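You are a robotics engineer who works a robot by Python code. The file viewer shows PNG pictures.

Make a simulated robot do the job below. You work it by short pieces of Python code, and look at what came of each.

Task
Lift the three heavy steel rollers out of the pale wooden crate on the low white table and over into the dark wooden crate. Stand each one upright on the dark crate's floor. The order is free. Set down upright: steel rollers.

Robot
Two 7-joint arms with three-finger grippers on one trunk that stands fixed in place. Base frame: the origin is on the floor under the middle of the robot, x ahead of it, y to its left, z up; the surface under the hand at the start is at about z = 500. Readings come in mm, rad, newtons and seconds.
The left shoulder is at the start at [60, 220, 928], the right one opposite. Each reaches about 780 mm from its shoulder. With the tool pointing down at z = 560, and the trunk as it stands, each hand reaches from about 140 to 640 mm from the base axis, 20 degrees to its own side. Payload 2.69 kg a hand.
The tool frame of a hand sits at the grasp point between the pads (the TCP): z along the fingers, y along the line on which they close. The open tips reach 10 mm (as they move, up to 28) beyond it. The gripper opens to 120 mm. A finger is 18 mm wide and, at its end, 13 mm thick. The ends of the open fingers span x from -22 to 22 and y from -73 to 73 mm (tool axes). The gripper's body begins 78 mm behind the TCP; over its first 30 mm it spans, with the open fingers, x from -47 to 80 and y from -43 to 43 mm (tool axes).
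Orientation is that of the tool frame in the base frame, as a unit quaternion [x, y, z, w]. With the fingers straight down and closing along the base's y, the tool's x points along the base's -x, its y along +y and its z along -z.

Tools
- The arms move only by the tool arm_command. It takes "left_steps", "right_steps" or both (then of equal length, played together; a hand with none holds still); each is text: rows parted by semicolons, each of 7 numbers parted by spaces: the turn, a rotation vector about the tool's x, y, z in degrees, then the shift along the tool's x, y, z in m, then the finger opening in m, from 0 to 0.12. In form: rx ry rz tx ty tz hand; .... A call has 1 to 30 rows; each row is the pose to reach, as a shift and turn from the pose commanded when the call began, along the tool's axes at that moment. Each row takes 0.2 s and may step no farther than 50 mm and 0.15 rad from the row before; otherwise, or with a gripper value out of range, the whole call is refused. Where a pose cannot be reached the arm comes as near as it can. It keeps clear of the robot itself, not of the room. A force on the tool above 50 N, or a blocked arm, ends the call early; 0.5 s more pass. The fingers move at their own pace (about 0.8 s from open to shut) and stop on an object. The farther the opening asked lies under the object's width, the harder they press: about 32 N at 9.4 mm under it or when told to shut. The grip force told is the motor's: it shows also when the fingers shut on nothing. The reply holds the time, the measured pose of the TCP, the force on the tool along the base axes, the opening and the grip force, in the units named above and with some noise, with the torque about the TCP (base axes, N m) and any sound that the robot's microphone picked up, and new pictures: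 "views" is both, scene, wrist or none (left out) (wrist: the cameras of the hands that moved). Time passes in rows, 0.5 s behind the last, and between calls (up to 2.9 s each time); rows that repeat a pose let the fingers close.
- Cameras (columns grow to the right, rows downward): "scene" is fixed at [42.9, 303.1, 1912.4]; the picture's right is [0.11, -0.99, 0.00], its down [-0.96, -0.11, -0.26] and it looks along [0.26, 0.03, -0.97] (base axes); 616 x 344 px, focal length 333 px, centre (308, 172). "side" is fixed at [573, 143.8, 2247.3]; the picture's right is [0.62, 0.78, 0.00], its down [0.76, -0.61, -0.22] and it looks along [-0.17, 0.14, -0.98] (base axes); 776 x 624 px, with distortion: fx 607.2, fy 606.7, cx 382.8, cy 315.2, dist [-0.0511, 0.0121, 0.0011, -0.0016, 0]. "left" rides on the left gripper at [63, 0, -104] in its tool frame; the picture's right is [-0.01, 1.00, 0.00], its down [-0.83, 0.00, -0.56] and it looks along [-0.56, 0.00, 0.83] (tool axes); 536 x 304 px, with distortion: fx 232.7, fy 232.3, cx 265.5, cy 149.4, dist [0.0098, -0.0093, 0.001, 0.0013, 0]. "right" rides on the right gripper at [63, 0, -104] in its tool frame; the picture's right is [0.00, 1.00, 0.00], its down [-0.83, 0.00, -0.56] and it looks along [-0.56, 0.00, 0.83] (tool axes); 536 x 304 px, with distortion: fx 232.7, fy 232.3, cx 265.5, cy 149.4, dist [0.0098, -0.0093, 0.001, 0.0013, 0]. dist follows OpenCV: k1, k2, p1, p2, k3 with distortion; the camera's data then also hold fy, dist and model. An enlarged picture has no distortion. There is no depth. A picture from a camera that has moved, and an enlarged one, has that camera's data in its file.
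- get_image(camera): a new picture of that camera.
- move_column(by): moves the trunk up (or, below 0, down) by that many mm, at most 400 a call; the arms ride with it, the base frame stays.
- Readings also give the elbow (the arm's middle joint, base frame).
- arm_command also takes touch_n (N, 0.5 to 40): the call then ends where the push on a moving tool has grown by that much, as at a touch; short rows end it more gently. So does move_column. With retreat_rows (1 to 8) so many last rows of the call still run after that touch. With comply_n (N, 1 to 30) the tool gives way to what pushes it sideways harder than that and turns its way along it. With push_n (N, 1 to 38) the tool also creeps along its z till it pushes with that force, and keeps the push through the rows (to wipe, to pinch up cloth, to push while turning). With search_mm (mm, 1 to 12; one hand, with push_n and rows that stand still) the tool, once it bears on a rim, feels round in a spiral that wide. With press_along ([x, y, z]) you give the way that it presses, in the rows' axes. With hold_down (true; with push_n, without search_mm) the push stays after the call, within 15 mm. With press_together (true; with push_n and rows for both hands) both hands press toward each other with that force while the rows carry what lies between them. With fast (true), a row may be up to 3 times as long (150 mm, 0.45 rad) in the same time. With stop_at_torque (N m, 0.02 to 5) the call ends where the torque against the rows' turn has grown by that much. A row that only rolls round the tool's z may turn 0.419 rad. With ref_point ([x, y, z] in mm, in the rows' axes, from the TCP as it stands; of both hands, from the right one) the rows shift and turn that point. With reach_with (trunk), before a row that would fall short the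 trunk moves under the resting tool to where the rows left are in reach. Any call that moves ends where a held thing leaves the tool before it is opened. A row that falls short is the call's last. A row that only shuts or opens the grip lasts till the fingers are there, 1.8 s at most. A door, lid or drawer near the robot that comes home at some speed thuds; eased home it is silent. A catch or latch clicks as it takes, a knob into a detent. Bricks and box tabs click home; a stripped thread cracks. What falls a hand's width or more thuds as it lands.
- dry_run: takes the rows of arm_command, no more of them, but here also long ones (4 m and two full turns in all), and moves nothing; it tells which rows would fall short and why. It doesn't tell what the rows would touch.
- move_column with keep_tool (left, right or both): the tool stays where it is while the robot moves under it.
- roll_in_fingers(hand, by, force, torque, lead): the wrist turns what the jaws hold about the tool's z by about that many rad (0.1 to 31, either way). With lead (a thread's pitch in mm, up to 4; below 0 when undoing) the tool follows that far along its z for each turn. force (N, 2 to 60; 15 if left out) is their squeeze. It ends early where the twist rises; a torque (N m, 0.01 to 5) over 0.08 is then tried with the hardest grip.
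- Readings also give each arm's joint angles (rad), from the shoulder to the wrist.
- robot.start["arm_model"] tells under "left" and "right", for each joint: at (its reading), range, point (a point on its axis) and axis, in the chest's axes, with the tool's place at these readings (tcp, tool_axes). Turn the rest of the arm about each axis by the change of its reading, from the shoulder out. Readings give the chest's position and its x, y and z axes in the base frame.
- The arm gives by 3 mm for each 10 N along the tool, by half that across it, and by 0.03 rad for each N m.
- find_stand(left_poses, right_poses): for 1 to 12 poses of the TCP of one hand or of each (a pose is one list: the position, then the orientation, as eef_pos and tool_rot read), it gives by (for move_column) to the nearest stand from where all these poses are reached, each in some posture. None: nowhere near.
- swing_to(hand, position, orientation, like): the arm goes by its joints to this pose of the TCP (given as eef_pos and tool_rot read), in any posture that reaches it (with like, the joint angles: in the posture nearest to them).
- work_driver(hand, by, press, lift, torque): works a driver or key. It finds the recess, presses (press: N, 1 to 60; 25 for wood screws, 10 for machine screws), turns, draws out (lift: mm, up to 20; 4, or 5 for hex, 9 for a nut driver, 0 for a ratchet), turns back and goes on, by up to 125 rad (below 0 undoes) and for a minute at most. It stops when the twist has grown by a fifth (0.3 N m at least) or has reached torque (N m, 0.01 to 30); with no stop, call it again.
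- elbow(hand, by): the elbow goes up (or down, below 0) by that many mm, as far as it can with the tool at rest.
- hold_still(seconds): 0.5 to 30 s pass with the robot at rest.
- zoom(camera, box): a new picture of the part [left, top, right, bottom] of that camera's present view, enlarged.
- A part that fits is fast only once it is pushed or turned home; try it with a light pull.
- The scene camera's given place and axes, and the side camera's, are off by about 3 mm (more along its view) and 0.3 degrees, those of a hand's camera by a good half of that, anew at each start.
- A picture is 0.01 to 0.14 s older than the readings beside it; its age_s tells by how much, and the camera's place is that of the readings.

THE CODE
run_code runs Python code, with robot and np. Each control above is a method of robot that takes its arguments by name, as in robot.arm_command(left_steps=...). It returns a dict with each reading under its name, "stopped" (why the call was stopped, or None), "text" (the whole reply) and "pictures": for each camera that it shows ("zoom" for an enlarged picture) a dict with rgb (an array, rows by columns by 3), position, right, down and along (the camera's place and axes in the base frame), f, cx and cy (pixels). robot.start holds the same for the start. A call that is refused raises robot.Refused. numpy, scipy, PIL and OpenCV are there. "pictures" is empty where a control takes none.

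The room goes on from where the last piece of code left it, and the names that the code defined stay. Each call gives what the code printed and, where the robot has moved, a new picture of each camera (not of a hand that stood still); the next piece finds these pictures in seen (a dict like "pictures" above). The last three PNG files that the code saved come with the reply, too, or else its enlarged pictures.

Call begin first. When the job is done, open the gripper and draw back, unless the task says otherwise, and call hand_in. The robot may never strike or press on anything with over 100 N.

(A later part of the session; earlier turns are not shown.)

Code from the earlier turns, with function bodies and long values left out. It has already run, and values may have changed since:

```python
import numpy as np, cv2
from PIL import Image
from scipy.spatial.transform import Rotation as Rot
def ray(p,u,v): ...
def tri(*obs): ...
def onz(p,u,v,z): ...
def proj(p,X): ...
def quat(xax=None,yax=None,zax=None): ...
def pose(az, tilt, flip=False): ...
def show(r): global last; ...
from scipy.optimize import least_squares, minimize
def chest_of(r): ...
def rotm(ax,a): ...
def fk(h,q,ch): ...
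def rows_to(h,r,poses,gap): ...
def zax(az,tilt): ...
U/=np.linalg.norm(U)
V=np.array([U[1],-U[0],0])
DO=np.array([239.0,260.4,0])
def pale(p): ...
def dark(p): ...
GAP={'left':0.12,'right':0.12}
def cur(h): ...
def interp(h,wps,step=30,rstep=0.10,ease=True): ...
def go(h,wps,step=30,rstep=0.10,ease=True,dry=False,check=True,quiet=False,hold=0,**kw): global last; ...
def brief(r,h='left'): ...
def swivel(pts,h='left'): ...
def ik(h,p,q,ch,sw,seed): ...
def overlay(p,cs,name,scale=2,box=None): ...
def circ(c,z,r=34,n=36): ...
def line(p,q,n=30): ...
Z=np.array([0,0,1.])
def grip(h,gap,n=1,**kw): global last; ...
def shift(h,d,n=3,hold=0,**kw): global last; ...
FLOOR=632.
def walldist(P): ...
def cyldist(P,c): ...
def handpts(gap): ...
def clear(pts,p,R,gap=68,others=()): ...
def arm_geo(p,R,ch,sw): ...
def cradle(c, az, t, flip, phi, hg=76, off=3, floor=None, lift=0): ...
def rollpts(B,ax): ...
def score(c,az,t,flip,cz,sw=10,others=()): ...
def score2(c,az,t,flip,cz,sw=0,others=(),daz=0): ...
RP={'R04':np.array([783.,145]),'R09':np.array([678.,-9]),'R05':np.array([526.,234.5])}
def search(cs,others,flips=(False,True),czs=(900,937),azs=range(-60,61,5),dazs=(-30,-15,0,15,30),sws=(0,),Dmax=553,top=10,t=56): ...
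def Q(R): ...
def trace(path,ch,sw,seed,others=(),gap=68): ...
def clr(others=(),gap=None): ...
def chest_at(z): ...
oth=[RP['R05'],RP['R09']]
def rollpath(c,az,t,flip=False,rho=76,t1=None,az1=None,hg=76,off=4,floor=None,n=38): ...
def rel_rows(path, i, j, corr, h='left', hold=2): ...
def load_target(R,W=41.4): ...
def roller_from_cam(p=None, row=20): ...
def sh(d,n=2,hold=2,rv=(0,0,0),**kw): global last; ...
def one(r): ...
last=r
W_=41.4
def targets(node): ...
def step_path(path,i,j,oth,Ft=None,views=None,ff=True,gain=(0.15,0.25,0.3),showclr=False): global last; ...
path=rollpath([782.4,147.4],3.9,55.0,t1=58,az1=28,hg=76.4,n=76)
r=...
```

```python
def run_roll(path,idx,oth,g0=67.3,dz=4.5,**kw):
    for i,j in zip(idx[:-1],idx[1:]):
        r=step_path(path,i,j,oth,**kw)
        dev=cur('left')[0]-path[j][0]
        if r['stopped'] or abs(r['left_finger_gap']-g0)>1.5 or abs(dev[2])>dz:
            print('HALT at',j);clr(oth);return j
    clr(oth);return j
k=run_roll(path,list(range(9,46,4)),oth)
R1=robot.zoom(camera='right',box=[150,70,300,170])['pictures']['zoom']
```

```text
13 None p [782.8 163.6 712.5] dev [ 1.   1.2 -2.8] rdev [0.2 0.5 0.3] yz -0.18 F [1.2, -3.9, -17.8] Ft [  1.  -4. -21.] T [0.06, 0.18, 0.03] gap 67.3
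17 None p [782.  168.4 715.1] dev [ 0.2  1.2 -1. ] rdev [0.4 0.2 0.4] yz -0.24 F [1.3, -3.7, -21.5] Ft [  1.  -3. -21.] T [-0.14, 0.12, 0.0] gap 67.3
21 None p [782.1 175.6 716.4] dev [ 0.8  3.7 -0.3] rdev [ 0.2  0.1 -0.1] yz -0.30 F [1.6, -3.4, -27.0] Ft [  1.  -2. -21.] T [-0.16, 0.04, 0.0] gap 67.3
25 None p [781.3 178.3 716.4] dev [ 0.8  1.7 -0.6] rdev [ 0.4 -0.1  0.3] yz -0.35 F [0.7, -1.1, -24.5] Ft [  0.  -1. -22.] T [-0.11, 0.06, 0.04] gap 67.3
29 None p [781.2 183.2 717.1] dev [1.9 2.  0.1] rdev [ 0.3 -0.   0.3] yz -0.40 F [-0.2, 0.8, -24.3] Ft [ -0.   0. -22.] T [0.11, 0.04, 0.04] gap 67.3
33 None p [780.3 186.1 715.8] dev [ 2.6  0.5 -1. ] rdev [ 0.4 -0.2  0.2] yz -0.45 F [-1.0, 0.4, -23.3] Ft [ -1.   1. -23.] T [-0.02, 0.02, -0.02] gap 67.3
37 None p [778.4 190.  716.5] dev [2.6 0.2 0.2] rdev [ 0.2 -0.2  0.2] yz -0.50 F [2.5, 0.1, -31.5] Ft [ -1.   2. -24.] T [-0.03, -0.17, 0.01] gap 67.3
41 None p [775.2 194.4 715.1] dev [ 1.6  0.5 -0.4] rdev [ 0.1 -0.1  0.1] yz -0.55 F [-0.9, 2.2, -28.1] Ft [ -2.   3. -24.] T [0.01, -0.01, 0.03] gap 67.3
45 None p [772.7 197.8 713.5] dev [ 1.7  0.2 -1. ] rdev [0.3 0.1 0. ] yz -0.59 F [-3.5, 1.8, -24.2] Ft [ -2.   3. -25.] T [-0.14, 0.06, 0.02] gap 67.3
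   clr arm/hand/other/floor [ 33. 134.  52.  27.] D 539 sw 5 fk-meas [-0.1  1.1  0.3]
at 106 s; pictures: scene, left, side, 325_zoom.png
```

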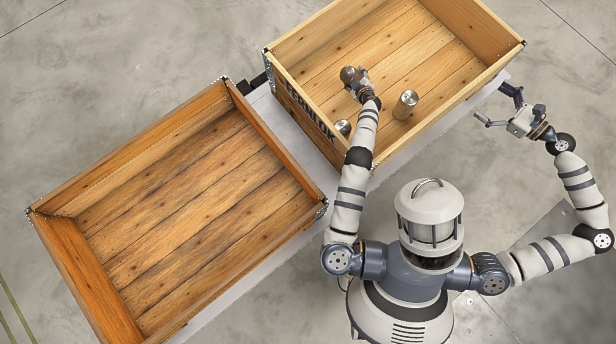

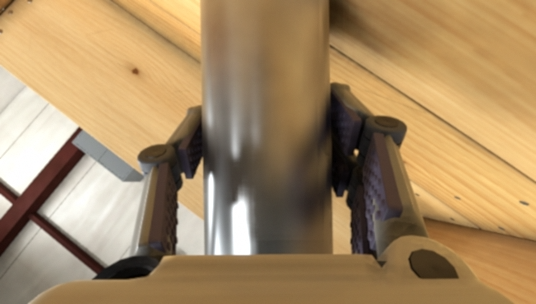

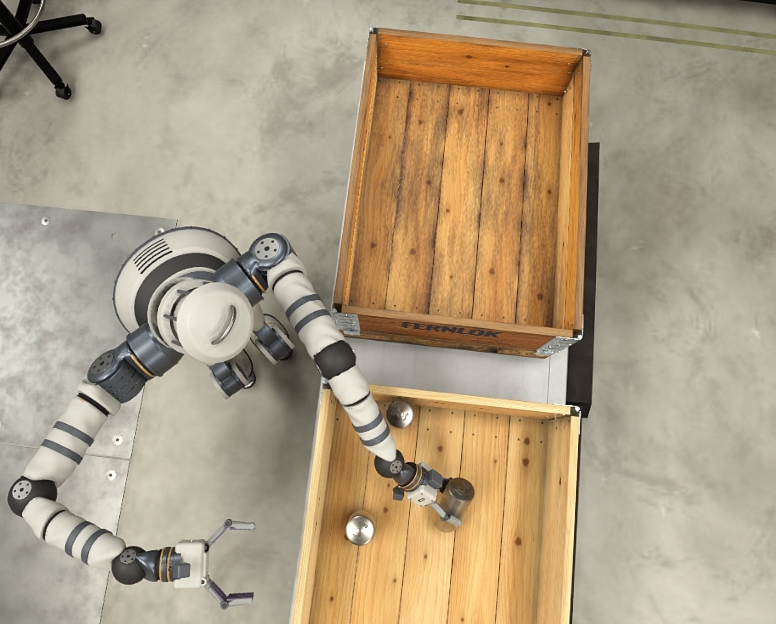

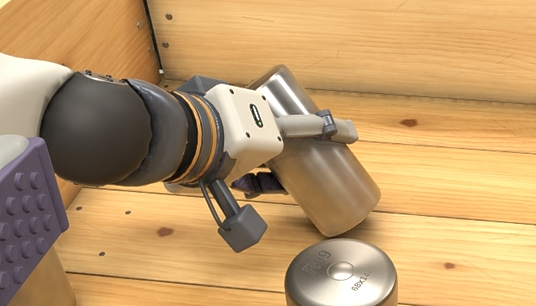

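```python
def load_target(R,W=41.4): return min(W,(0.66+0.10*np.clip((abs(R[2,1])-0.4)/0.25,0,1))*31/np.sqrt(1-R[2,1]**2))
k=run_roll(path,[45,49,53,57,61,65,69,73,76],oth,gain=(0.15,0.25,0.35))
R1=robot.zoom(camera='right',box=[150,70,300,170])['pictures']['zoom']
```

```text
49 None p [770.7 201.4 712.5] dev [ 2.5  0.3 -0.7] rdev [ 0.   0.1 -0.1] yz -0.63 F [-1.0, 0.7, -30.4] Ft [ -2.   3. -30.] T [-0.17, -0.03, -0.07] gap 67.3
53 None p [767.5 203.9 711.1] dev [ 2.3 -0.4 -0.5] rdev [ 0.5 -0.1 -0.2] yz -0.68 F [0.8, 2.2, -29.8] Ft [ -2.   2. -32.] T [-0.09, -0.17, 0.03] gap 67.3
57 None p [764.2 207.5 709.7] dev [ 2.2  0.3 -0.2] rdev [ 0.2  0.  -0.1] yz -0.71 F [1.6, 1.3, -33.4] Ft [ -2.   2. -33.] T [-0.09, -0.11, 0.08] gap 67.3
61 None p [761.  210.1 707.4] dev [ 2.3  0.4 -0.7] rdev [ 0.4  0.2 -0.4] yz -0.74 F [1.4, -0.8, -36.1] Ft [ -1.   1. -35.] T [-0.21, -0.16, 0.05] gap 67.3
65 None p [757.9 211.8 706.4] dev [ 2.7 -0.1  0.4] rdev [-0.1  0.3  0.1] yz -0.76 F [-0.4, 2.1, -35.5] Ft [ -1.   1. -37.] T [-0.07, 0.01, 0.01] gap 67.3
69 None p [753.4 213.6 703.8] dev [ 1.8 -0.1  0.1] rdev [-0.8  0.4  0. ] yz -0.78 F [1.4, -1.6, -40.3] Ft [ -1.   1. -38.] T [-0.16, 0.5, 0.03] gap 66.7
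73 None p [749.3 217.3 698.6] dev [ 1.3  2.1 -2.6] rdev [-1.2  0.3  0.4] yz -0.80 F [-1.0, -0.8, -40.8] Ft [ -0.   0. -40.] T [-0.25, 0.47, 0.0] gap 66.7
76 None p [746.1 216.8 697.5] dev [ 0.9  0.9 -1.7] rdev [-1.2  0.5  0.4] yz -0.81 F [-1.1, -0.9, -41.5] Ft [ -0.  -0. -41.] T [-0.27, 0.55, 0.01] gap 66.4
   clr arm/hand/other/floor [ 34. 120.  49.   9.] D 527 sw -4 fk-meas [ 0.2 -0.5 -0.1]
at 117 s; pictures: scene, left, side, 335_zoom.png
```

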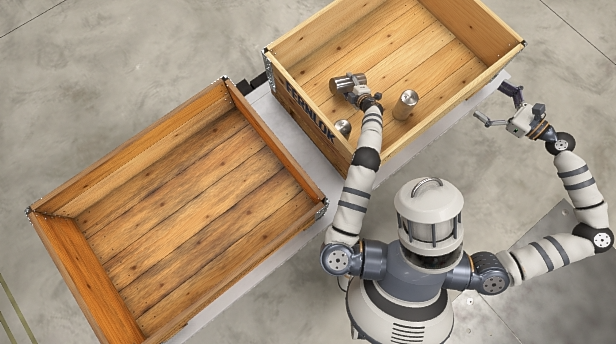

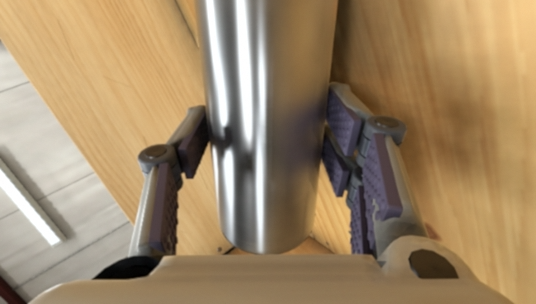

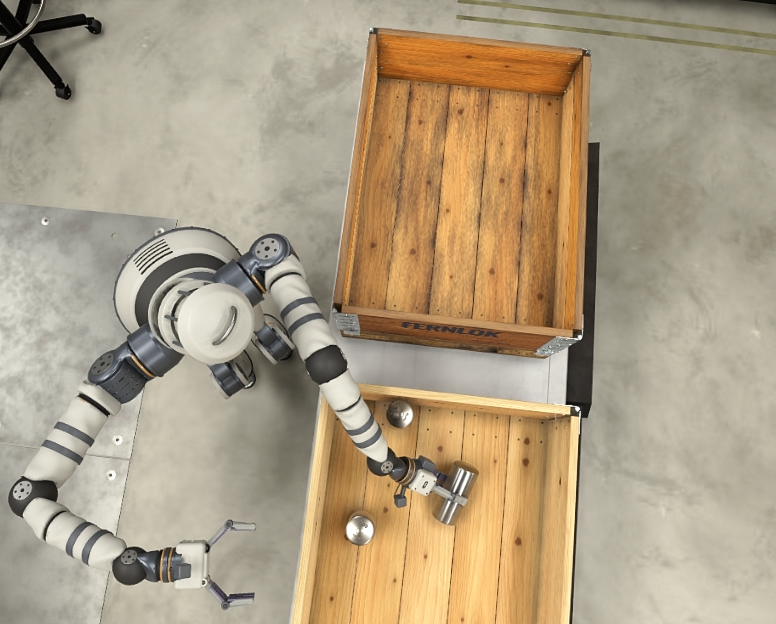

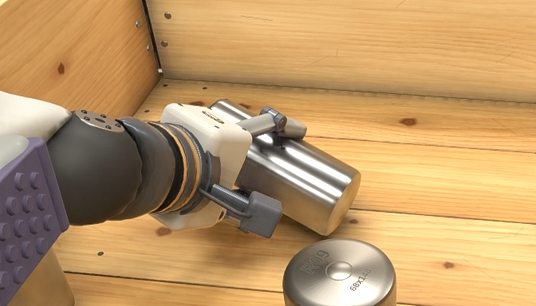

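```python
A1=robot.zoom(camera='side',box=[375,435,505,540])['pictures']['zoom']
B1=robot.zoom(camera='scene',box=[305,60,408,118])['pictures']['zoom']
L1=robot.get_image(camera='left')['pictures']['left']
Image.fromarray(A1['rgb']).save('a.png');Image.fromarray(B1['rgb']).resize((1232,688),Image.LANCZOS).save('b.png');Image.fromarray(L1['rgb']).resize((1072,608),Image.LANCZOS).save('c.png')
brief(last)
```

```text
t 117.1 stop None [746.1 216.8 697.5] tilt 56.7 az 27.8 yz -0.810 F [-1.1, -0.9, -41.5] T [-0.27, 0.55, 0.01] gap 66.4 29.7 
     q [2.457, -0.194, -0.007, 0.915, 1.763, 0.513, -0.005] el [348.5, 166.0, 951.8] chest [52.2, 1.0, 903.4]
   >> left joints allow a turn about the tool's z of: [2.967, -2.793]
at 117 s; pictures: a.png, b.png, c.png
```

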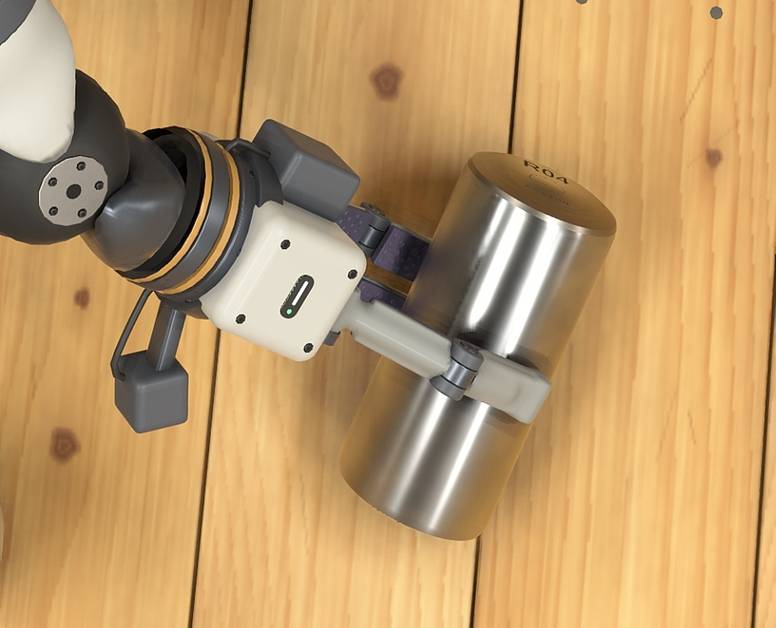

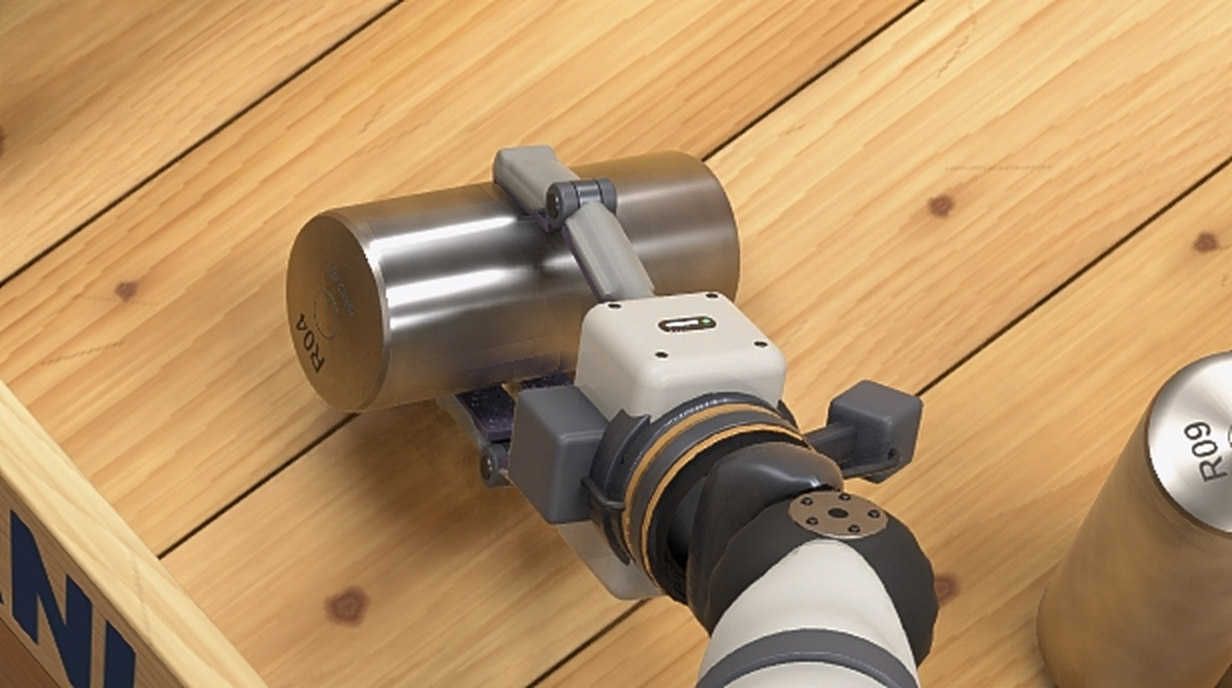

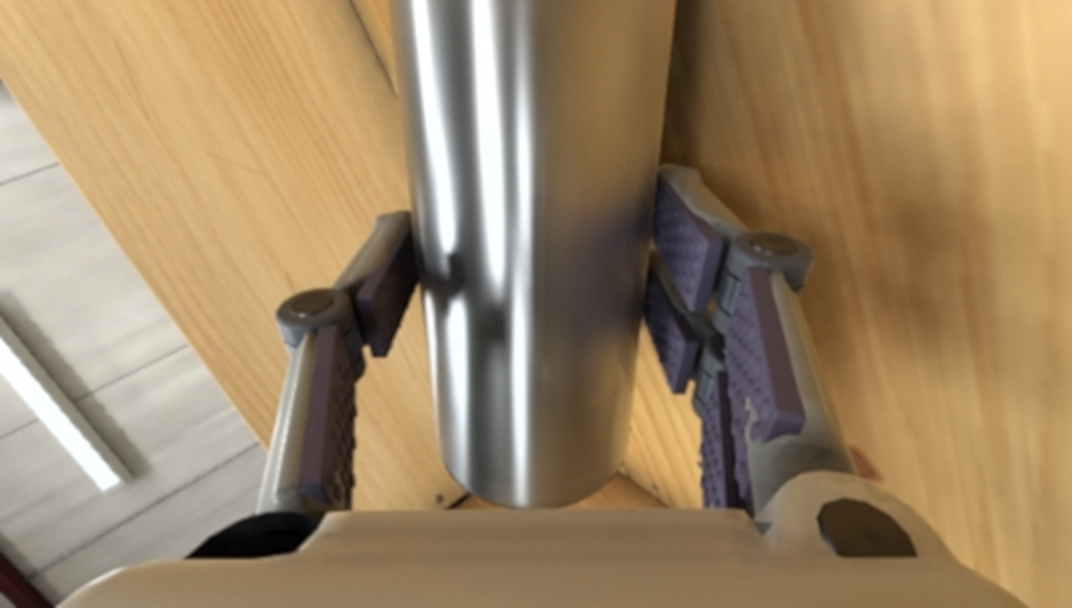

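```python
def cyl_sdf(P,C,ax):
    d=P-C;h=d@ax;r=np.linalg.norm(d-np.outer(h,ax),axis=1)
    a_=r-34;b_=np.abs(h)-74;c_=(a_+b_+2)/np.sqrt(2)
    return np.maximum(np.maximum(a_,b_),c_)
def fit_roller(obs,C0,ax0,tops=(),prior=0.0):
    rays=[ray(p,u,v) for p,u,v in obs];tr=[ray(p,u,v) for p,u,v in tops]
    e1=np.cross(ax0,[0.3,0.2,0.9]);e1/=np.linalg.norm(e1);e2=np.cross(ax0,e1)
    def unp(x):
        ax=ax0+x[3]*e1+x[4]*e2;return C0+x[:3],ax/np.linalg.norm(ax)
    def f(x):
        C,ax=unp(x);out=[]
        for o,d in rays:
            s0=(C-o)@d;s=s0+np.linspace(-100,100,401);out.append(cyl_sdf(o+np.outer(s,d),C,ax).min())
        for o,d in tr:
            X=C+74*ax-o;out+=list(X-d*(X@d))
        return np.r_[out,prior*x[:3]]
    s=least_squares(f,np.zeros(5),diff_step=None,x_scale=[1,1,1,.02,.02],jac='3-point')
    return (*unp(s.x),s.fun)
p,q=cur('left');R=Rot.from_quat(q).as_matrix()
obs=[(L1,391/2,5/2),(L1,411/2,205/2),(L1,438/2,440/2),(L1,676/2,5/2),(L1,660/2,160/2),(L1,630/2,430/2),(L1,530/2,507/2),
     (A1,345,455),(A1,440,218),(A1,470,158),(A1,613,235),(A1,560,360),(A1,480,528),(A1,440,540),(A1,375,518),
     (B1,400/2,198/2),(B1,650/2,154/2),(B1,737/2,240/2),(B1,400/2,403/2),(B1,287/2,280/2)]
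C,ax,res=fit_roller(obs,p+R[:,2]*15,np.array([-0.45,0.8,0.4])/np.linalg.norm([-0.45,0.8,0.4]),tops=[(A1,546,187),(B1,327/2,308/2)])
print(C,ax,res.round(1));print('tool',R.T@(C-p),R.T@ax,'lowest',C[2]-74*ax[2]-34*np.sqrt(1-ax[2]**2))
n_=np.cross(R[:,1],ax);n_*=np.sign(n_@R[:,2]);print('g_n',-n_[2],'g_a',-ax[2],'g_y',-R[2,1])
```

```text
[762.67  220.561 684.33 ] [-0.447  0.841  0.305] [ 0.3  0.2 -1.2 -0.9 -0.4 -0.   0.5 -3.8 -0.4 -0.8 -0.3  0.7 -1.3 -2.9 -1.  -1.7 -1.8  0.8  0.7 -3.9  0.2 -2.8 -0.2 -1.2  1.6 -0.7  0.  -0.  -0. ]
tool [ 4.748  0.855 20.95 ] [-0.985 -0.011 -0.17 ] lowest 629.3541526863139
g_n 0.50561327563463 g_a -0.3054081599760463 g_y 0.8100680824428487
at 117 s; pictures: none, as the robot has not moved
```

```python
Cfit,axfit=C,ax
pp,RR,pts,_=fk('left',last['left_joint angles'],chest_of(last));print(pts[[1,3,4,5]])
A2=robot.zoom(camera='side',box=[270,330,430,490])['pictures']['zoom']
e,w=pts[3],pts[5];d=(e-w)/np.linalg.norm(e-w);s=np.cross(d,A2['position']-w);s/=np.linalg.norm(s)
overlay(A2,[line(w,e,28),line(w+40*s,e+40*s,28),line(w-40*s,e-40*s,28),line(w+30*s,e+30*s,28),line(w-30*s,e-30*s,28)],'o1.png')
R2=robot.zoom(camera='right',box=[0,0,220,150])['pictures']['zoom']
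s=np.cross(d,R2['position']-w);s/=np.linalg.norm(s)
overlay(R2,[line(w,e,28),line(w+40*s,e+40*s,28),line(w-40*s,e-40*s,28),line(w+30*s,e+30*s,28),line(w-30*s,e-30*s,28)],'o2.png')
for wz in (770,785,800):
  best=[]
  for cz in (880,903,937):
    for x in range(480,640,10):
      for y in range(40,240,10):
        for sw in (-10,0,10,20):
          R_=np.eye(3);pts_,D=arm_geo(np.array([x,y,wz])+220.4*Z,R_,chest_at(cz),sw)
          if pts_ is None: continue
          arm=np.vstack([np.linspace(pts_[1],pts_[3],10),np.linspace(pts_[3],pts_[5],20)])
          best.append((round(walldist(arm).min()-40,1),round(cyldist(arm,RP['R05']).min()-40),cz,x,y,sw,round(D)))
  best.sort(key=lambda t:-t[0]);print(wz,best[:3],[b for b in best if b[2]==903][:4])
```

```text
[[ 68.896 221.19  892.168]
 [350.067 165.354 950.464]
 [435.452 151.233 923.95 ]
 [583.244 130.573 818.346]]
770 [(np.float64(12.7), 37, 937, 540, 120, 0, 513), (np.float64(12.2), 29, 937, 550, 130, -10, 521), (np.float64(12.0), 38, 937, 530, 120, 0, 504)] [(np.float64(11.5), 37, 903, 540, 120, 0, 500), (np.float64(11.4), 29, 903, 550, 130, -10, 508), (np.float64(11.0), 38, 903, 530, 120, 0, 491), (np.float64(10.8), 36, 903, 550, 120, 0, 510)]
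785 [(np.float64(20.9), 40, 937, 550, 120, 0, 518), (np.float64(20.8), 32, 937, 550, 130, -10, 516), (np.float64(20.5), 40, 937, 540, 120, 0, 509)] [(np.float64(19.4), 40, 903, 540, 120, 0, 497), (np.float64(19.4), 39, 903, 550, 120, 0, 506), (np.float64(19.2), 32, 903, 560, 130, -10, 514), (np.float64(19.0), 32, 903, 550, 130, -10, 505)]
800 [(np.float64(29.6), 44, 937, 550, 120, 0, 514), (np.float64(29.4), 37, 937, 560, 130, -10, 522), (np.float64(29.3), 52, 937, 550, 110, 10, 516)] [(np.float64(28.2), 44, 903, 550, 120, 0, 503), (np.float64(27.9), 37, 903, 560, 130, -10, 511), (np.float64(27.3), 45, 903, 560, 120, 0, 513), (np.float64(26.7), 36, 903, 550, 130, -10, 502)]
at 117 s; pictures: o1.png, o2.png
```

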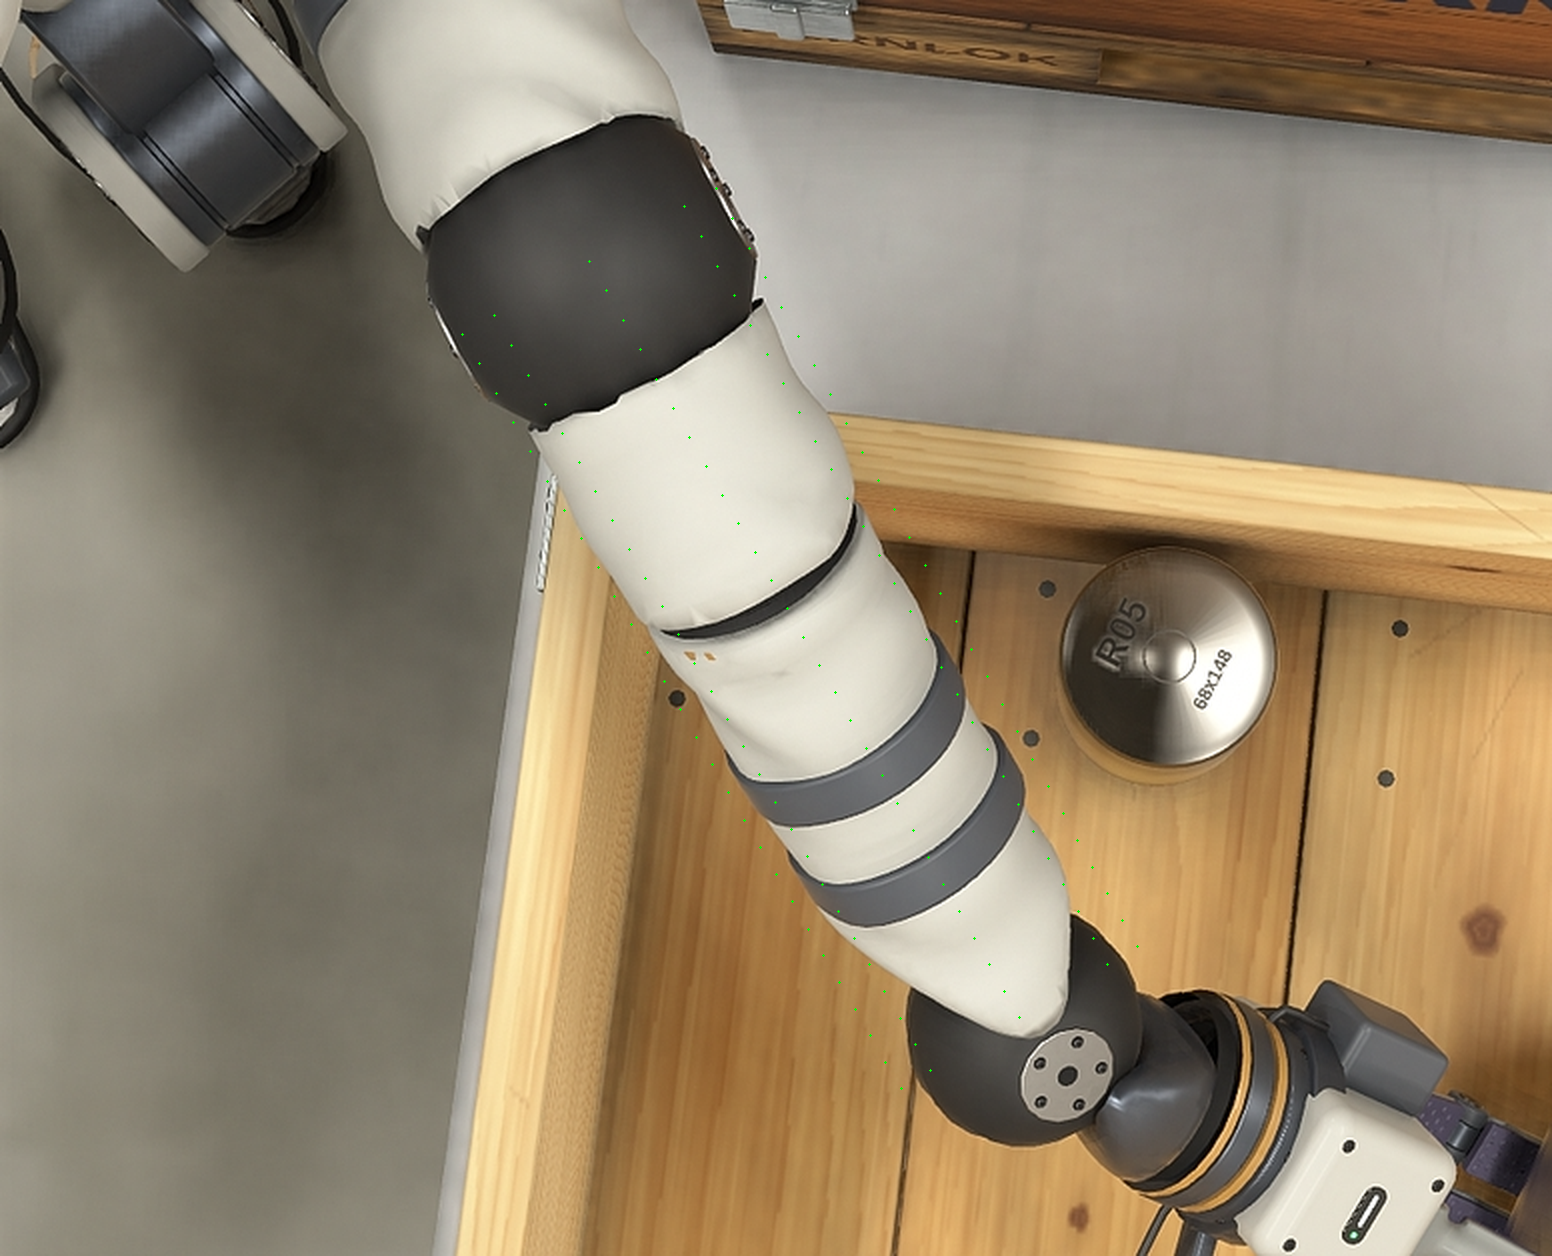

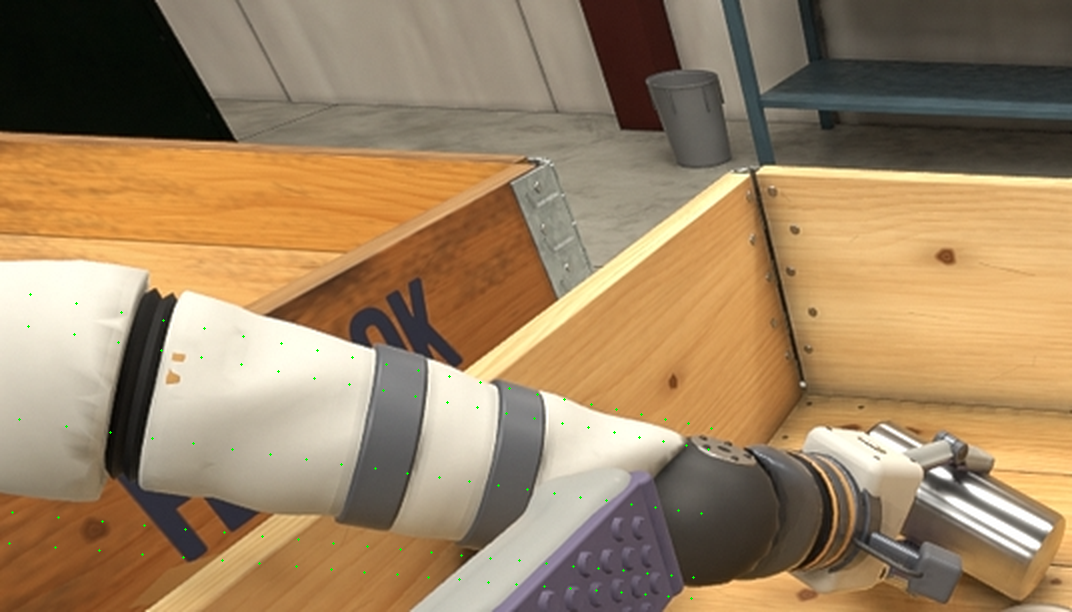

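```python
def clear(pts,p,R,gap=68,others=()):
    segs=[(pts[1],pts[3],46,46,10),(pts[3],pts[4],44,40,6),(pts[4],pts[5],38,34,14),(pts[5],p-R[:,2]*140,35,35,5)]
    arm=np.vstack([np.linspace(a_,b_,n) for a_,b_,r0,r1,n in segs]);rad=np.concatenate([np.linspace(r0,r1,n) for a_,b_,r0,r1,n in segs])
    H=handpts(gap)@R.T+p
    co=min([min((cyldist(arm,c)-rad).min(),cyldist(H,c).min()) for c in others]+[999])
    return (walldist(arm)-rad).min(),walldist(H).min(),co,H[:,2].min()-FLOOR
def arm_geo(p,R,ch,sw):
    s=ch[0]+ch[1]@np.array([20,220.2,0]);w=p-R[:,2]*220.4;D=np.linalg.norm(w-s);n=(w-s)/D
    l1,l2=292.5,270.2
    if D>l1+l2-0.5: return None,D
    a_=(l1*l1-l2*l2+D*D)/(2*D);h_=np.sqrt(max(l1*l1-a_*a_,0))
    up=Z-n*n[2];up/=np.linalg.norm(up);out=np.cross(up,n);m=np.cos(np.radians(sw))*up+np.sin(np.radians(sw))*out
    e=s+n*a_+h_*m;f=(w-e)/l2;k=m-f*(m@f);k/=np.linalg.norm(k)
    return np.array([s,s,s,e,e+f*88+k*17,w,w]),D
def nvec(at):
    n=np.array([0,0,1.])-at*at[2];return n/np.linalg.norm(n)
def orient(at,gy,gn,az):
    # tool orientation with sin(slope) gy toward +y, gn toward the fingertips, fingers heading az
    ca=np.sqrt(1-gy*gy-gn*gn);up=ca*at-gn*nvec(at)-gy*np.array([0,1.,0]);up/=np.linalg.norm(up)
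    f=np.array([0,0,1.])-up*up[2];f/=np.linalg.norm(f)
    a=np.radians(az);F=np.array([np.cos(a),np.sin(a),0])
    return np.array([F,np.cross(Z,F),Z]).T@np.array([f,np.cross(up,f),up])
def lowpt(R,bt,at):
    ax=R@at;d=-Z+ax*ax[2]
    if np.linalg.norm(d)<1e-6: return bt
    d/=np.linalg.norm(d)
    return min([bt+32*(R.T@d),bt+34*(R.T@d)+2*at],key=lambda e:(R@e)[2])
def floorpath(p,Rs,bt,at):
    fl=p[2]+(Rs[0]@lowpt(Rs[0],bt,at))[2];out=[(p.copy(),Rs[0],p+Rs[0]@bt,Rs[0]@at)];p=p.copy()
    for Ra,Rb in zip(Rs[:-1],Rs[1:]):
        Rm=Ra@Rot.from_rotvec(Rot.from_matrix(Ra.T@Rb).as_rotvec()/2).as_matrix();e=lowpt(Rm,bt,at)
        p=p+Ra@e-Rb@e;p[2]=fl-(Rb@lowpt(Rb,bt,at))[2];out.append((p.copy(),Rb,p+Rb@bt,Rb@at))
    return out
def keyRs(at,keys):
    # keys: (phi, gn, az, rows) ; gy = sin(phi)*sqrt(1-gn^2)
    Rs=[]
    for k0,k1 in zip(keys[:-1],keys[1:]):
        for s in np.arange(0 if not Rs else 1,k1[3]+1)/k1[3]:
            ph,gn,az=[a_+(b_-a_)*s for a_,b_ in zip(k0[:3],k1[:3])]
            Rs.append(orient(at,np.sin(np.radians(ph))*np.sqrt(1-gn*gn),gn,az))
    return Rs
def state(R,at):
    gn=-(R@nvec(at))[2];return np.degrees(np.arcsin(-R[2,1]/np.sqrt(1-gn*gn))),gn,np.degrees(np.arctan2(R[1,2],R[0,2]))
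def showpath(path,cz,oth,every=8,sw=0):
    for i in sorted(set(list(range(0,len(path),every))+[len(path)-1])):
        p,R,B,ax=path[i];pts,D=arm_geo(p,R,chest_at(cz),sw)
        print(i,p.round(),'wrist',(p-220.4*R[:,2]).round(),'yz %.2f lean %.0f D %.0f'%(R[2,1],np.degrees(np.arccos(min(1,ax[2]))),D),'clr',None if pts is None else np.round(clear(pts,p,R,68,oth)),'rollerwall %.0f'%walldist(rollpts(B,ax)).min())
p,q=cur('left');R=Rot.from_quat(q).as_matrix()
at=np.array([-0.985,0,-0.17]);at/=np.linalg.norm(at);ct=np.array([4.0,0,20.5]);bt=ct-74*at
s0=state(R,at);print(s0)
pathD=floorpath(p,keyRs(at,[(*s0,0),(70,0.31,25,14),(55,0.17,22,16),(30,0.085,16,25),(0,0.085,10,30)]),bt,at)
showpath(pathD,903,oth,every=7);print(pathD[-1][2])
```

```text
(np.float64(69.88713674979239), np.float64(0.5057559072934861), np.float64(27.761994285719517))
0 [746. 217. 698.] wrist [583. 131. 818.] yz -0.81 lean 73 D 531 clr [ 46. 120.  55.   9.] rollerwall 130
7 [742. 214. 697.] wrist [566. 127. 797.] yz -0.86 lean 72 D 518 clr [ 38. 115.  45.   7.] rollerwall 130
14 [738. 212. 696.] wrist [552. 125. 775.] yz -0.89 lean 71 D 509 clr [ 27. 110.  39.   6.] rollerwall 130
21 [741. 206. 701.] wrist [550. 122. 772.] yz -0.87 lean 64 D 509 clr [ 26. 114.  41.  12.] rollerwall 137
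28 [744. 199. 707.] wrist [548. 118. 767.] yz -0.82 lean 58 D 509 clr [ 24. 116.  43.  18.] rollerwall 146
35 [748. 192. 711.] wrist [549. 116. 768.] yz -0.76 lean 51 D 510 clr [ 23. 120.  46.  24.] rollerwall 157
42 [752. 184. 715.] wrist [551. 114. 770.] yz -0.68 lean 44 D 512 clr [ 23. 125.  48.  30.] rollerwall 170
49 [756. 175. 718.] wrist [552. 111. 771.] yz -0.58 lean 36 D 513 clr [ 22. 130.  51.  30.] rollerwall 184
56 [759. 166. 720.] wrist [553. 107. 771.] yz -0.48 lean 29 D 515 clr [ 20. 129.  54.  27.] rollerwall 199
63 [763. 157. 721.] wrist [555. 104. 774.] yz -0.37 lean 23 D 517 clr [ 19. 129.  56.  26.] rollerwall 213
70 [765. 147. 720.] wrist [557.  99. 775.] yz -0.26 lean 16 D 520 clr [ 18. 128.  50.  26.] rollerwall 220
77 [767. 138. 719.] wrist [558.  95. 774.] yz -0.14 lean 9 D 522 clr [ 15. 128.  46.  25.] rollerwall 229
84 [768. 130. 717.] wrist [558.  92. 773.] yz -0.02 lean 5 D 523 clr [ 13. 125.  43.  25.] rollerwall 239
85 [768. 129. 717.] wrist [558.  92. 773.] yz 0.00 lean 5 D 523 clr [ 12. 124.  43.  25.] rollerwall 240
[780.344 130.764 634.315]
at 117 s; pictures: none, as the robot has not moved
```

```python
def targets(node):
    p,R,B,ax=node;al=np.degrees(np.arccos(min(1,ax[2])))
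    Rf=np.interp(al,*RFLOOR);L=W_-Rf
    d=np.array([ax[0],ax[1],0.]);sa=np.linalg.norm(d)
    d=d/sa if sa>0.01 else np.array([R[0,1],R[1,1],0])/np.hypot(R[0,1],R[1,1])
    offs=32*ax[2]-74*sa;h=74*ax[2]+32*sa
    return -(Rf*np.clip(offs/h,-0.28,0.28)*d+L*Z)
RFLOOR=([0,35,55,72],[21,19,12,5])
pathD=floorpath(p,keyRs(at,[(*s0,0),(70,0.31,25,14),(55,0.17,20,16),(30,0.085,12,25),(0,0.085,2,30)]),bt,at)
showpath(pathD,903,oth,every=17)
print(robot.dry_run(left_steps=rel_rows(pathD[::4],0,21,[0,0,0]))['text'])
k=run_roll(pathD,[0,2,4,7,10,14],oth,g0=66.6,dz=4)
R1=robot.zoom(camera='right',box=[100,70,300,180])['pictures']['zoom']
```

```text
0 [746. 217. 698.] wrist [583. 131. 818.] yz -0.81 lean 73 D 531 clr [ 46. 120.  55.   9.] rollerwall 130
17 [740. 210. 698.] wrist [551. 125. 774.] yz -0.88 lean 68 D 509 clr [ 26. 111.  38.   9.] rollerwall 133
34 [749. 194. 711.] wrist [547. 126. 768.] yz -0.77 lean 52 D 506 clr [ 23. 115.  37.  23.] rollerwall 156
51 [758. 174. 719.] wrist [549. 125. 771.] yz -0.56 lean 34 D 508 clr [ 25. 126.  38.  29.] rollerwall 190
68 [763. 152. 721.] wrist [552. 123. 775.] yz -0.29 lean 18 D 510 clr [ 28. 133.  40.  26.] rollerwall 217
85 [764. 131. 717.] wrist [551. 124. 773.] yz 0.00 lean 5 D 509 clr [ 26. 131.  40.  25.] rollerwall 240
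every row is in reach
2 None p [746.1 214.2 695.4] dev [ 1.2 -1.8 -1.9] rdev [ 0.1 -0.   0. ] yz -0.83 F [0.5, -0.9, -39.3] Ft [ -1.   1. -36.] T [-0.34, 0.51, 0.01] gap 67.1
4 None p [744.  211.4 694. ] dev [ 0.2 -3.8 -3.1] rdev [-0.1 -0.2 -0.3] yz -0.84 F [0.3, -0.1, -40.3] Ft [ -1.   1. -36.] T [-0.32, 0.61, 0.06] gap 67.1
7 None p [744.2 211.3 693.6] dev [ 2.2 -2.7 -3.1] rdev [ 0.   0.1 -0.2] yz -0.86 F [-0.4, 0.4, -39.2] Ft [ -1.   1. -36.] T [-0.42, 0.5, 0.0] gap 67.1
10 None p [743.3 209.9 693.5] dev [ 3.  -3.  -2.8] rdev [-0.2 -0.1 -0.4] yz -0.87 F [1.6, 1.2, -37.9] Ft [ -1.   1. -36.] T [-0.42, 0.45, 0.05] gap 67.1
14 None p [739.9 209.3 692. ] dev [ 1.9 -2.2 -3.6] rdev [ 0.3  0.1 -1. ] yz -0.90 F [0.1, -0.4, -36.4] Ft [ -1.   1. -36.] T [-0.62, 0.41, 0.02] gap 67.1
   clr arm/hand/other/floor [ 29. 112.  43.   3.] D 509 sw -2 fk-meas [ 1.  -2.6 -0.3]
at 123 s; pictures: scene, left, side, 348_zoom.png
```

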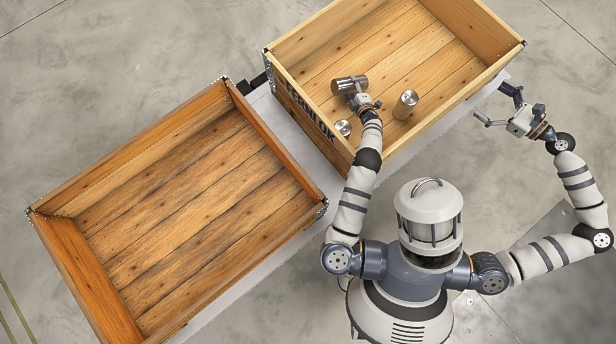

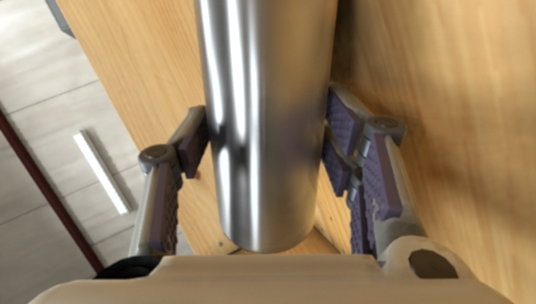

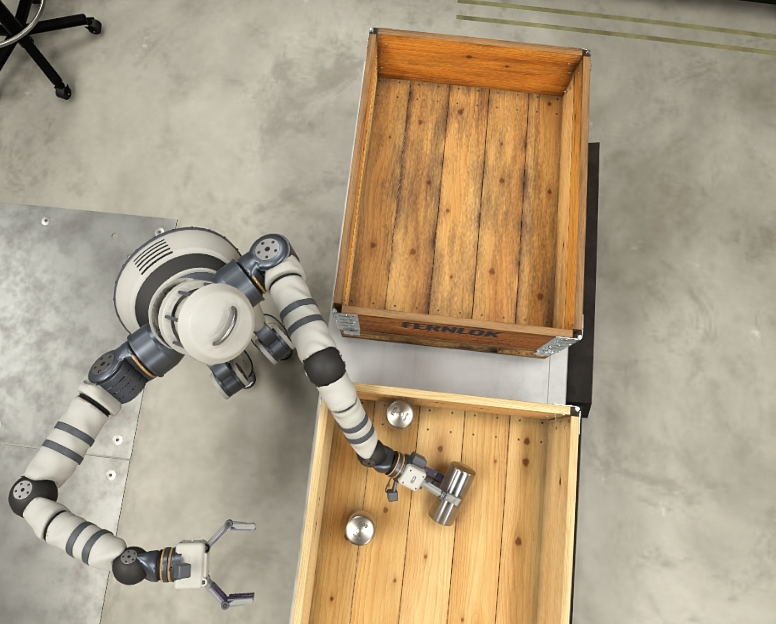

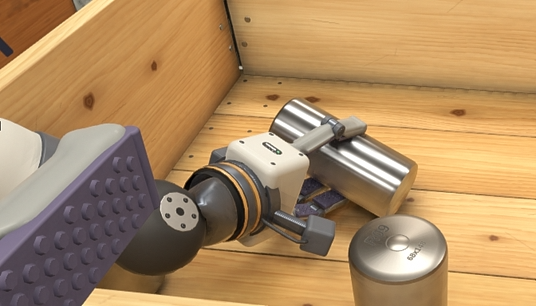

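```python
p,q=cur('left');R=Rot.from_quat(q).as_matrix();print(state(R,at))
def down_path(c,az0,az1,at,bt,keys):
    # floor path ending upright at base centre c
    n=sum(k[2] for k in keys);ks=[];acc=0
    for ph,gn,rows in keys:
        acc+=rows;ks.append((ph,gn,az0+(az1-az0)*acc/n,rows))
    Rs=keyRs(at,ks);p=np.array([0,0,FLOOR-(Rs[0]@lowpt(Rs[0],bt,at))[2]])
    P=floorpath(p,Rs,bt,at);o=np.r_[np.array(c[:2])-P[-1][2][:2],0]
    return [(p+o,R,B+o,ax) for p,R,B,ax in P]
K04=[(66,0.05,0),(40,0.05,26),(0,0.085,40)]
def evalpath(P,cz,oth,sw,seed=(2.6,0.6,-0.5,1.4,0.5,1.0,0.0)):
    ch=chest_at(cz);x=np.array(seed);out=[]
    for i in (0,len(P)//2,len(P)-1):
        p,R=P[i][:2];x,e,s,pts=ik('left',p,Q(R),ch,sw,x)
        out.append((e,s,*clear(pts,p,R,68,oth),np.linalg.norm(pts[5]-pts[1]),*x))
    return np.array(out)
for (u,w,a0,a1) in ((400,400,85,65),(440,330,70,50),(300,500,110,90),(330,440,100,80),(420,250,55,35),(250,460,125,105)):
    c=DO+u*U-w*V;P=down_path(c,a0,a1,at,bt,K04)
    for cz in (903,960,1000):
        o=evalpath(P,cz,[],10)
        print((u,w),c[:2].round(),cz,'err %.1f'%o[:,0].max(),'sw',o[:,1].round(),'clr',o[:,2].round(),'D',o[:,6].round(),'q0',o[0,7:].round(2),'q1',o[2,7:].round(2),'rw %.0f'%walldist(rollpts(P[0][2],P[0][3])).min())
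```

```text
(np.float64(71.07815632389351), np.float64(0.3083906790667557), np.float64(24.776450931316752))
(400, 400) [240. 826.] 903 err 0.8 sw [-13. -19. -20.] clr [53. 62. 64.] D [421. 424. 426.] q0 [ 2.97  1.08 -0.97  1.65  0.18  1.14  1.32] q1 [ 2.97  0.94 -1.08  1.63 -0.25  0.97  0.44] rw 151
(400, 400) [240. 826.] 960 err 0.5 sw [ 5. -3. -3.] clr [ 81. 103. 106.] D [449. 447. 448.] q0 [ 2.97  1.34 -0.81  1.5   0.08  1.21  1.07] q1 [ 2.97  1.17 -0.92  1.51 -0.25  0.96  0.15] rw 151
(400, 400) [240. 826.] 1000 err 0.0 sw [10. 10. 10.] clr [ 76.  94. 103.] D [473. 467. 467.] q0 [ 2.25  1.45 -0.11  1.35  0.06  1.21  1.01] q1 [ 2.92  1.36 -0.76  1.39 -0.29  0.93 -0.05] rw 151
(440, 330) [318. 805.] 903 err 0.8 sw [ -8. -14. -15.] clr [51. 60. 62.] D [438. 441. 442.] q0 [ 2.97  1.1  -0.9   1.56 -0.08  1.11  1.33] q1 [ 2.97  0.95 -1.    1.54 -0.5   0.98  0.47] rw 101
(440, 330) [318. 805.] 960 err 0.3 sw [10.  5.  4.] clr [ 83.  99. 103.] D [465. 463. 463.] q0 [ 2.88  1.37 -0.65  1.4  -0.18  1.11  1.07] q1 [ 2.97  1.21 -0.8   1.41 -0.54  0.9   0.17] rw 101
(440, 330) [318. 805.] 1000 err 0.0 sw [10. 10. 10.] clr [ 87. 111. 119.] D [488. 483. 482.] q0 [ 2.01  1.4   0.13  1.24 -0.17  1.1   1.08] q1 [ 2.62  1.33 -0.45  1.29 -0.56  0.87  0.09] rw 101
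(300, 500) [ 98. 826.] 903 err 0.9 sw [-19. -26. -27.] clr [55. 63. 65.] D [396. 397. 400.] q0 [ 2.97  1.06 -1.07  1.78  0.58  1.15  1.33] q1 [ 2.97  0.93 -1.2   1.76  0.13  0.93  0.41] rw 132
(300, 500) [ 98. 826.] 960 err 0.7 sw [ -4. -12. -13.] clr [63. 76. 83.] D [425. 420. 422.] q0 [ 2.97  1.3  -0.94  1.63  0.52  1.3   1.14] q1 [ 2.97  1.14 -1.07  1.65  0.17  1.02  0.16] rw 132
(300, 500) [ 98. 826.] 1000 err 0.4 sw [ 9. -0. -1.] clr [50. 69. 77.] D [449. 441. 442.] q0 [ 2.97  1.49 -0.85  1.5   0.42  1.37  1.  ] q1 [ 2.97  1.31 -0.98  1.54  0.16  1.07 -0.02] rw 132
(330, 440) [162. 805.] 903 err 0.9 sw [-16. -23. -24.] clr [57. 66. 69.] D [383. 383. 386.] q0 [ 2.97  1.03 -1.01  1.85  0.44  1.24  1.34] q1 [ 2.97  0.88 -1.14  1.83  0.02  1.02  0.4 ] rw 171
(330, 440) [162. 805.] 960 err 0.6 sw [ 0. -8. -9.] clr [65. 80. 87.] D [413. 408. 409.] q0 [ 2.97  1.29 -0.88  1.7   0.36  1.37  1.13] q1 [ 2.97  1.11 -0.99  1.72  0.04  1.09  0.13] rw 171
(330, 440) [162. 805.] 1000 err 0.3 sw [10.  4.  4.] clr [56. 73. 81.] D [438. 430. 430.] q0 [ 2.68  1.45 -0.55  1.56  0.29  1.41  1.01] q1 [ 2.97  1.29 -0.9   1.61  0.01  1.12 -0.06] rw 171
(420, 250) [360. 734.] 903 err 0.7 sw [-10. -15. -16.] clr [54. 64. 67.] D [417. 418. 417.] q0 [ 2.97  1.06 -0.91  1.68 -0.33  1.25  1.4 ] q1 [ 2.97  0.89 -1.    1.68 -0.7   1.16  0.47] rw 113
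(420, 250) [360. 734.] 960 err 0.3 sw [10.  3.  2.] clr [ 85. 104. 108.] D [446. 442. 440.] q0 [ 2.97  1.34 -0.74  1.52 -0.45  1.18  1.13] q1 [ 2.97  1.15 -0.82  1.55 -0.77  1.03  0.21] rw 113
(420, 250) [360. 734.] 1000 err 0.0 sw [10. 10. 10.] clr [ 85. 107. 115.] D [470. 463. 460.] q0 [ 2.2   1.39 -0.06  1.37 -0.44  1.18  1.14] q1 [ 2.72  1.3  -0.55  1.43 -0.8   0.98  0.12] rw 113
(250, 460) [ 91. 763.] 903 err 0.9 sw [ -9. -19. -20.] clr [61. 71. 73.] D [358. 352. 356.] q0 [ 2.97  0.97 -0.88  1.97  0.98  1.32  1.22] q1 [ 2.97  0.8  -1.04  1.98  0.59  0.99  0.19] rw 74
(250, 460) [ 91. 763.] 960 err 0.5 sw [10. -2. -4.] clr [67. 76. 83.] D [390. 380. 381.] q0 [ 2.96  1.28 -0.73  1.81  0.83  1.56  1.08] q1 [ 2.97  1.06 -0.9   1.86  0.58  1.19 -0.01] rw 74
(250, 460) [ 91. 763.] 1000 err 0.0 sw [10. 10. 10.] clr [67. 71. 77.] D [418. 404. 404.] q0 [ 2.37  1.33 -0.23  1.67  0.85  1.56  1.09] q1 [ 2.97  1.27 -0.8   1.74  0.51  1.31 -0.17] rw 74
at 123 s; pictures: none, as the robot has not moved
```

```python
def snapL(name=None):
    p=robot.get_image(camera='left')['pictures']['left']
    if name: Image.fromarray(p['rgb']).save(name)
    return p
def cmpL(p0,p1,name='cmp.png',box=(130,0,420,270)):
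    a_=Image.fromarray(p0['rgb']).crop(box).resize(((box[2]-box[0])*2,(box[3]-box[1])*2),Image.LANCZOS);b_=Image.fromarray(p1['rgb']).crop(box).resize(a_.size,Image.LANCZOS)
    im=Image.new('RGB',(a_.size[0]*2,a_.size[1]));im.paste(a_,(0,0));im.paste(b_,(a_.size[0],0));im.save(name)
def com():
    R=Rot.from_quat(last['left_tool_rot']).as_matrix();F=np.array(last['left_contact_force']);T=np.array(last['left_wrist_torque'])
    r_=np.cross(F,T)/(F@F)*1000;g=F/np.linalg.norm(F);rt=R.T@r_;gt=R.T@g
    return (rt-gt*rt[1]/gt[1]).round(1)
L0=snapL()
r=sh([0,0,6],n=5,hold=2);print(com())
r=sh([0,0,8],n=5,hold=2);print(com())
r=robot.hold_still(seconds=3);last=r;one(r);print(com())
cmpL(L0,snapL())
```

```text
t 124.1 None [739.2 208.4 695. ] tilt 68.6 az 24.8 yz -0.894 F [0.8, 0.5, -41.1] T [-0.31, 0.66, -0.04] gap 67.1 29.1 ch [52.8, -0.6, 900.1]
[-0.1  0.  19.2]
t 125.7 None [739.5 207.6 705.1] tilt 68.7 az 24.9 yz -0.893 F [1.1, 0.1, -41.0] T [-0.3, 0.65, -0.03] gap 67.1 29.6 ch [52.8, -0.6, 900.1]
[ 0.1  0.  18.9]
t 128.7 None [739.5 207.4 705.1] tilt 68.7 az 24.9 yz -0.893 F [0.4, 0.8, -41.5] T [-0.32, 0.64, 0.01] gap 67.1 29.6 ch [52.8, -0.6, 900.1]
[-0.6  0.  18.6]
at 129 s; pictures: scene, left, side, cmp.png
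```

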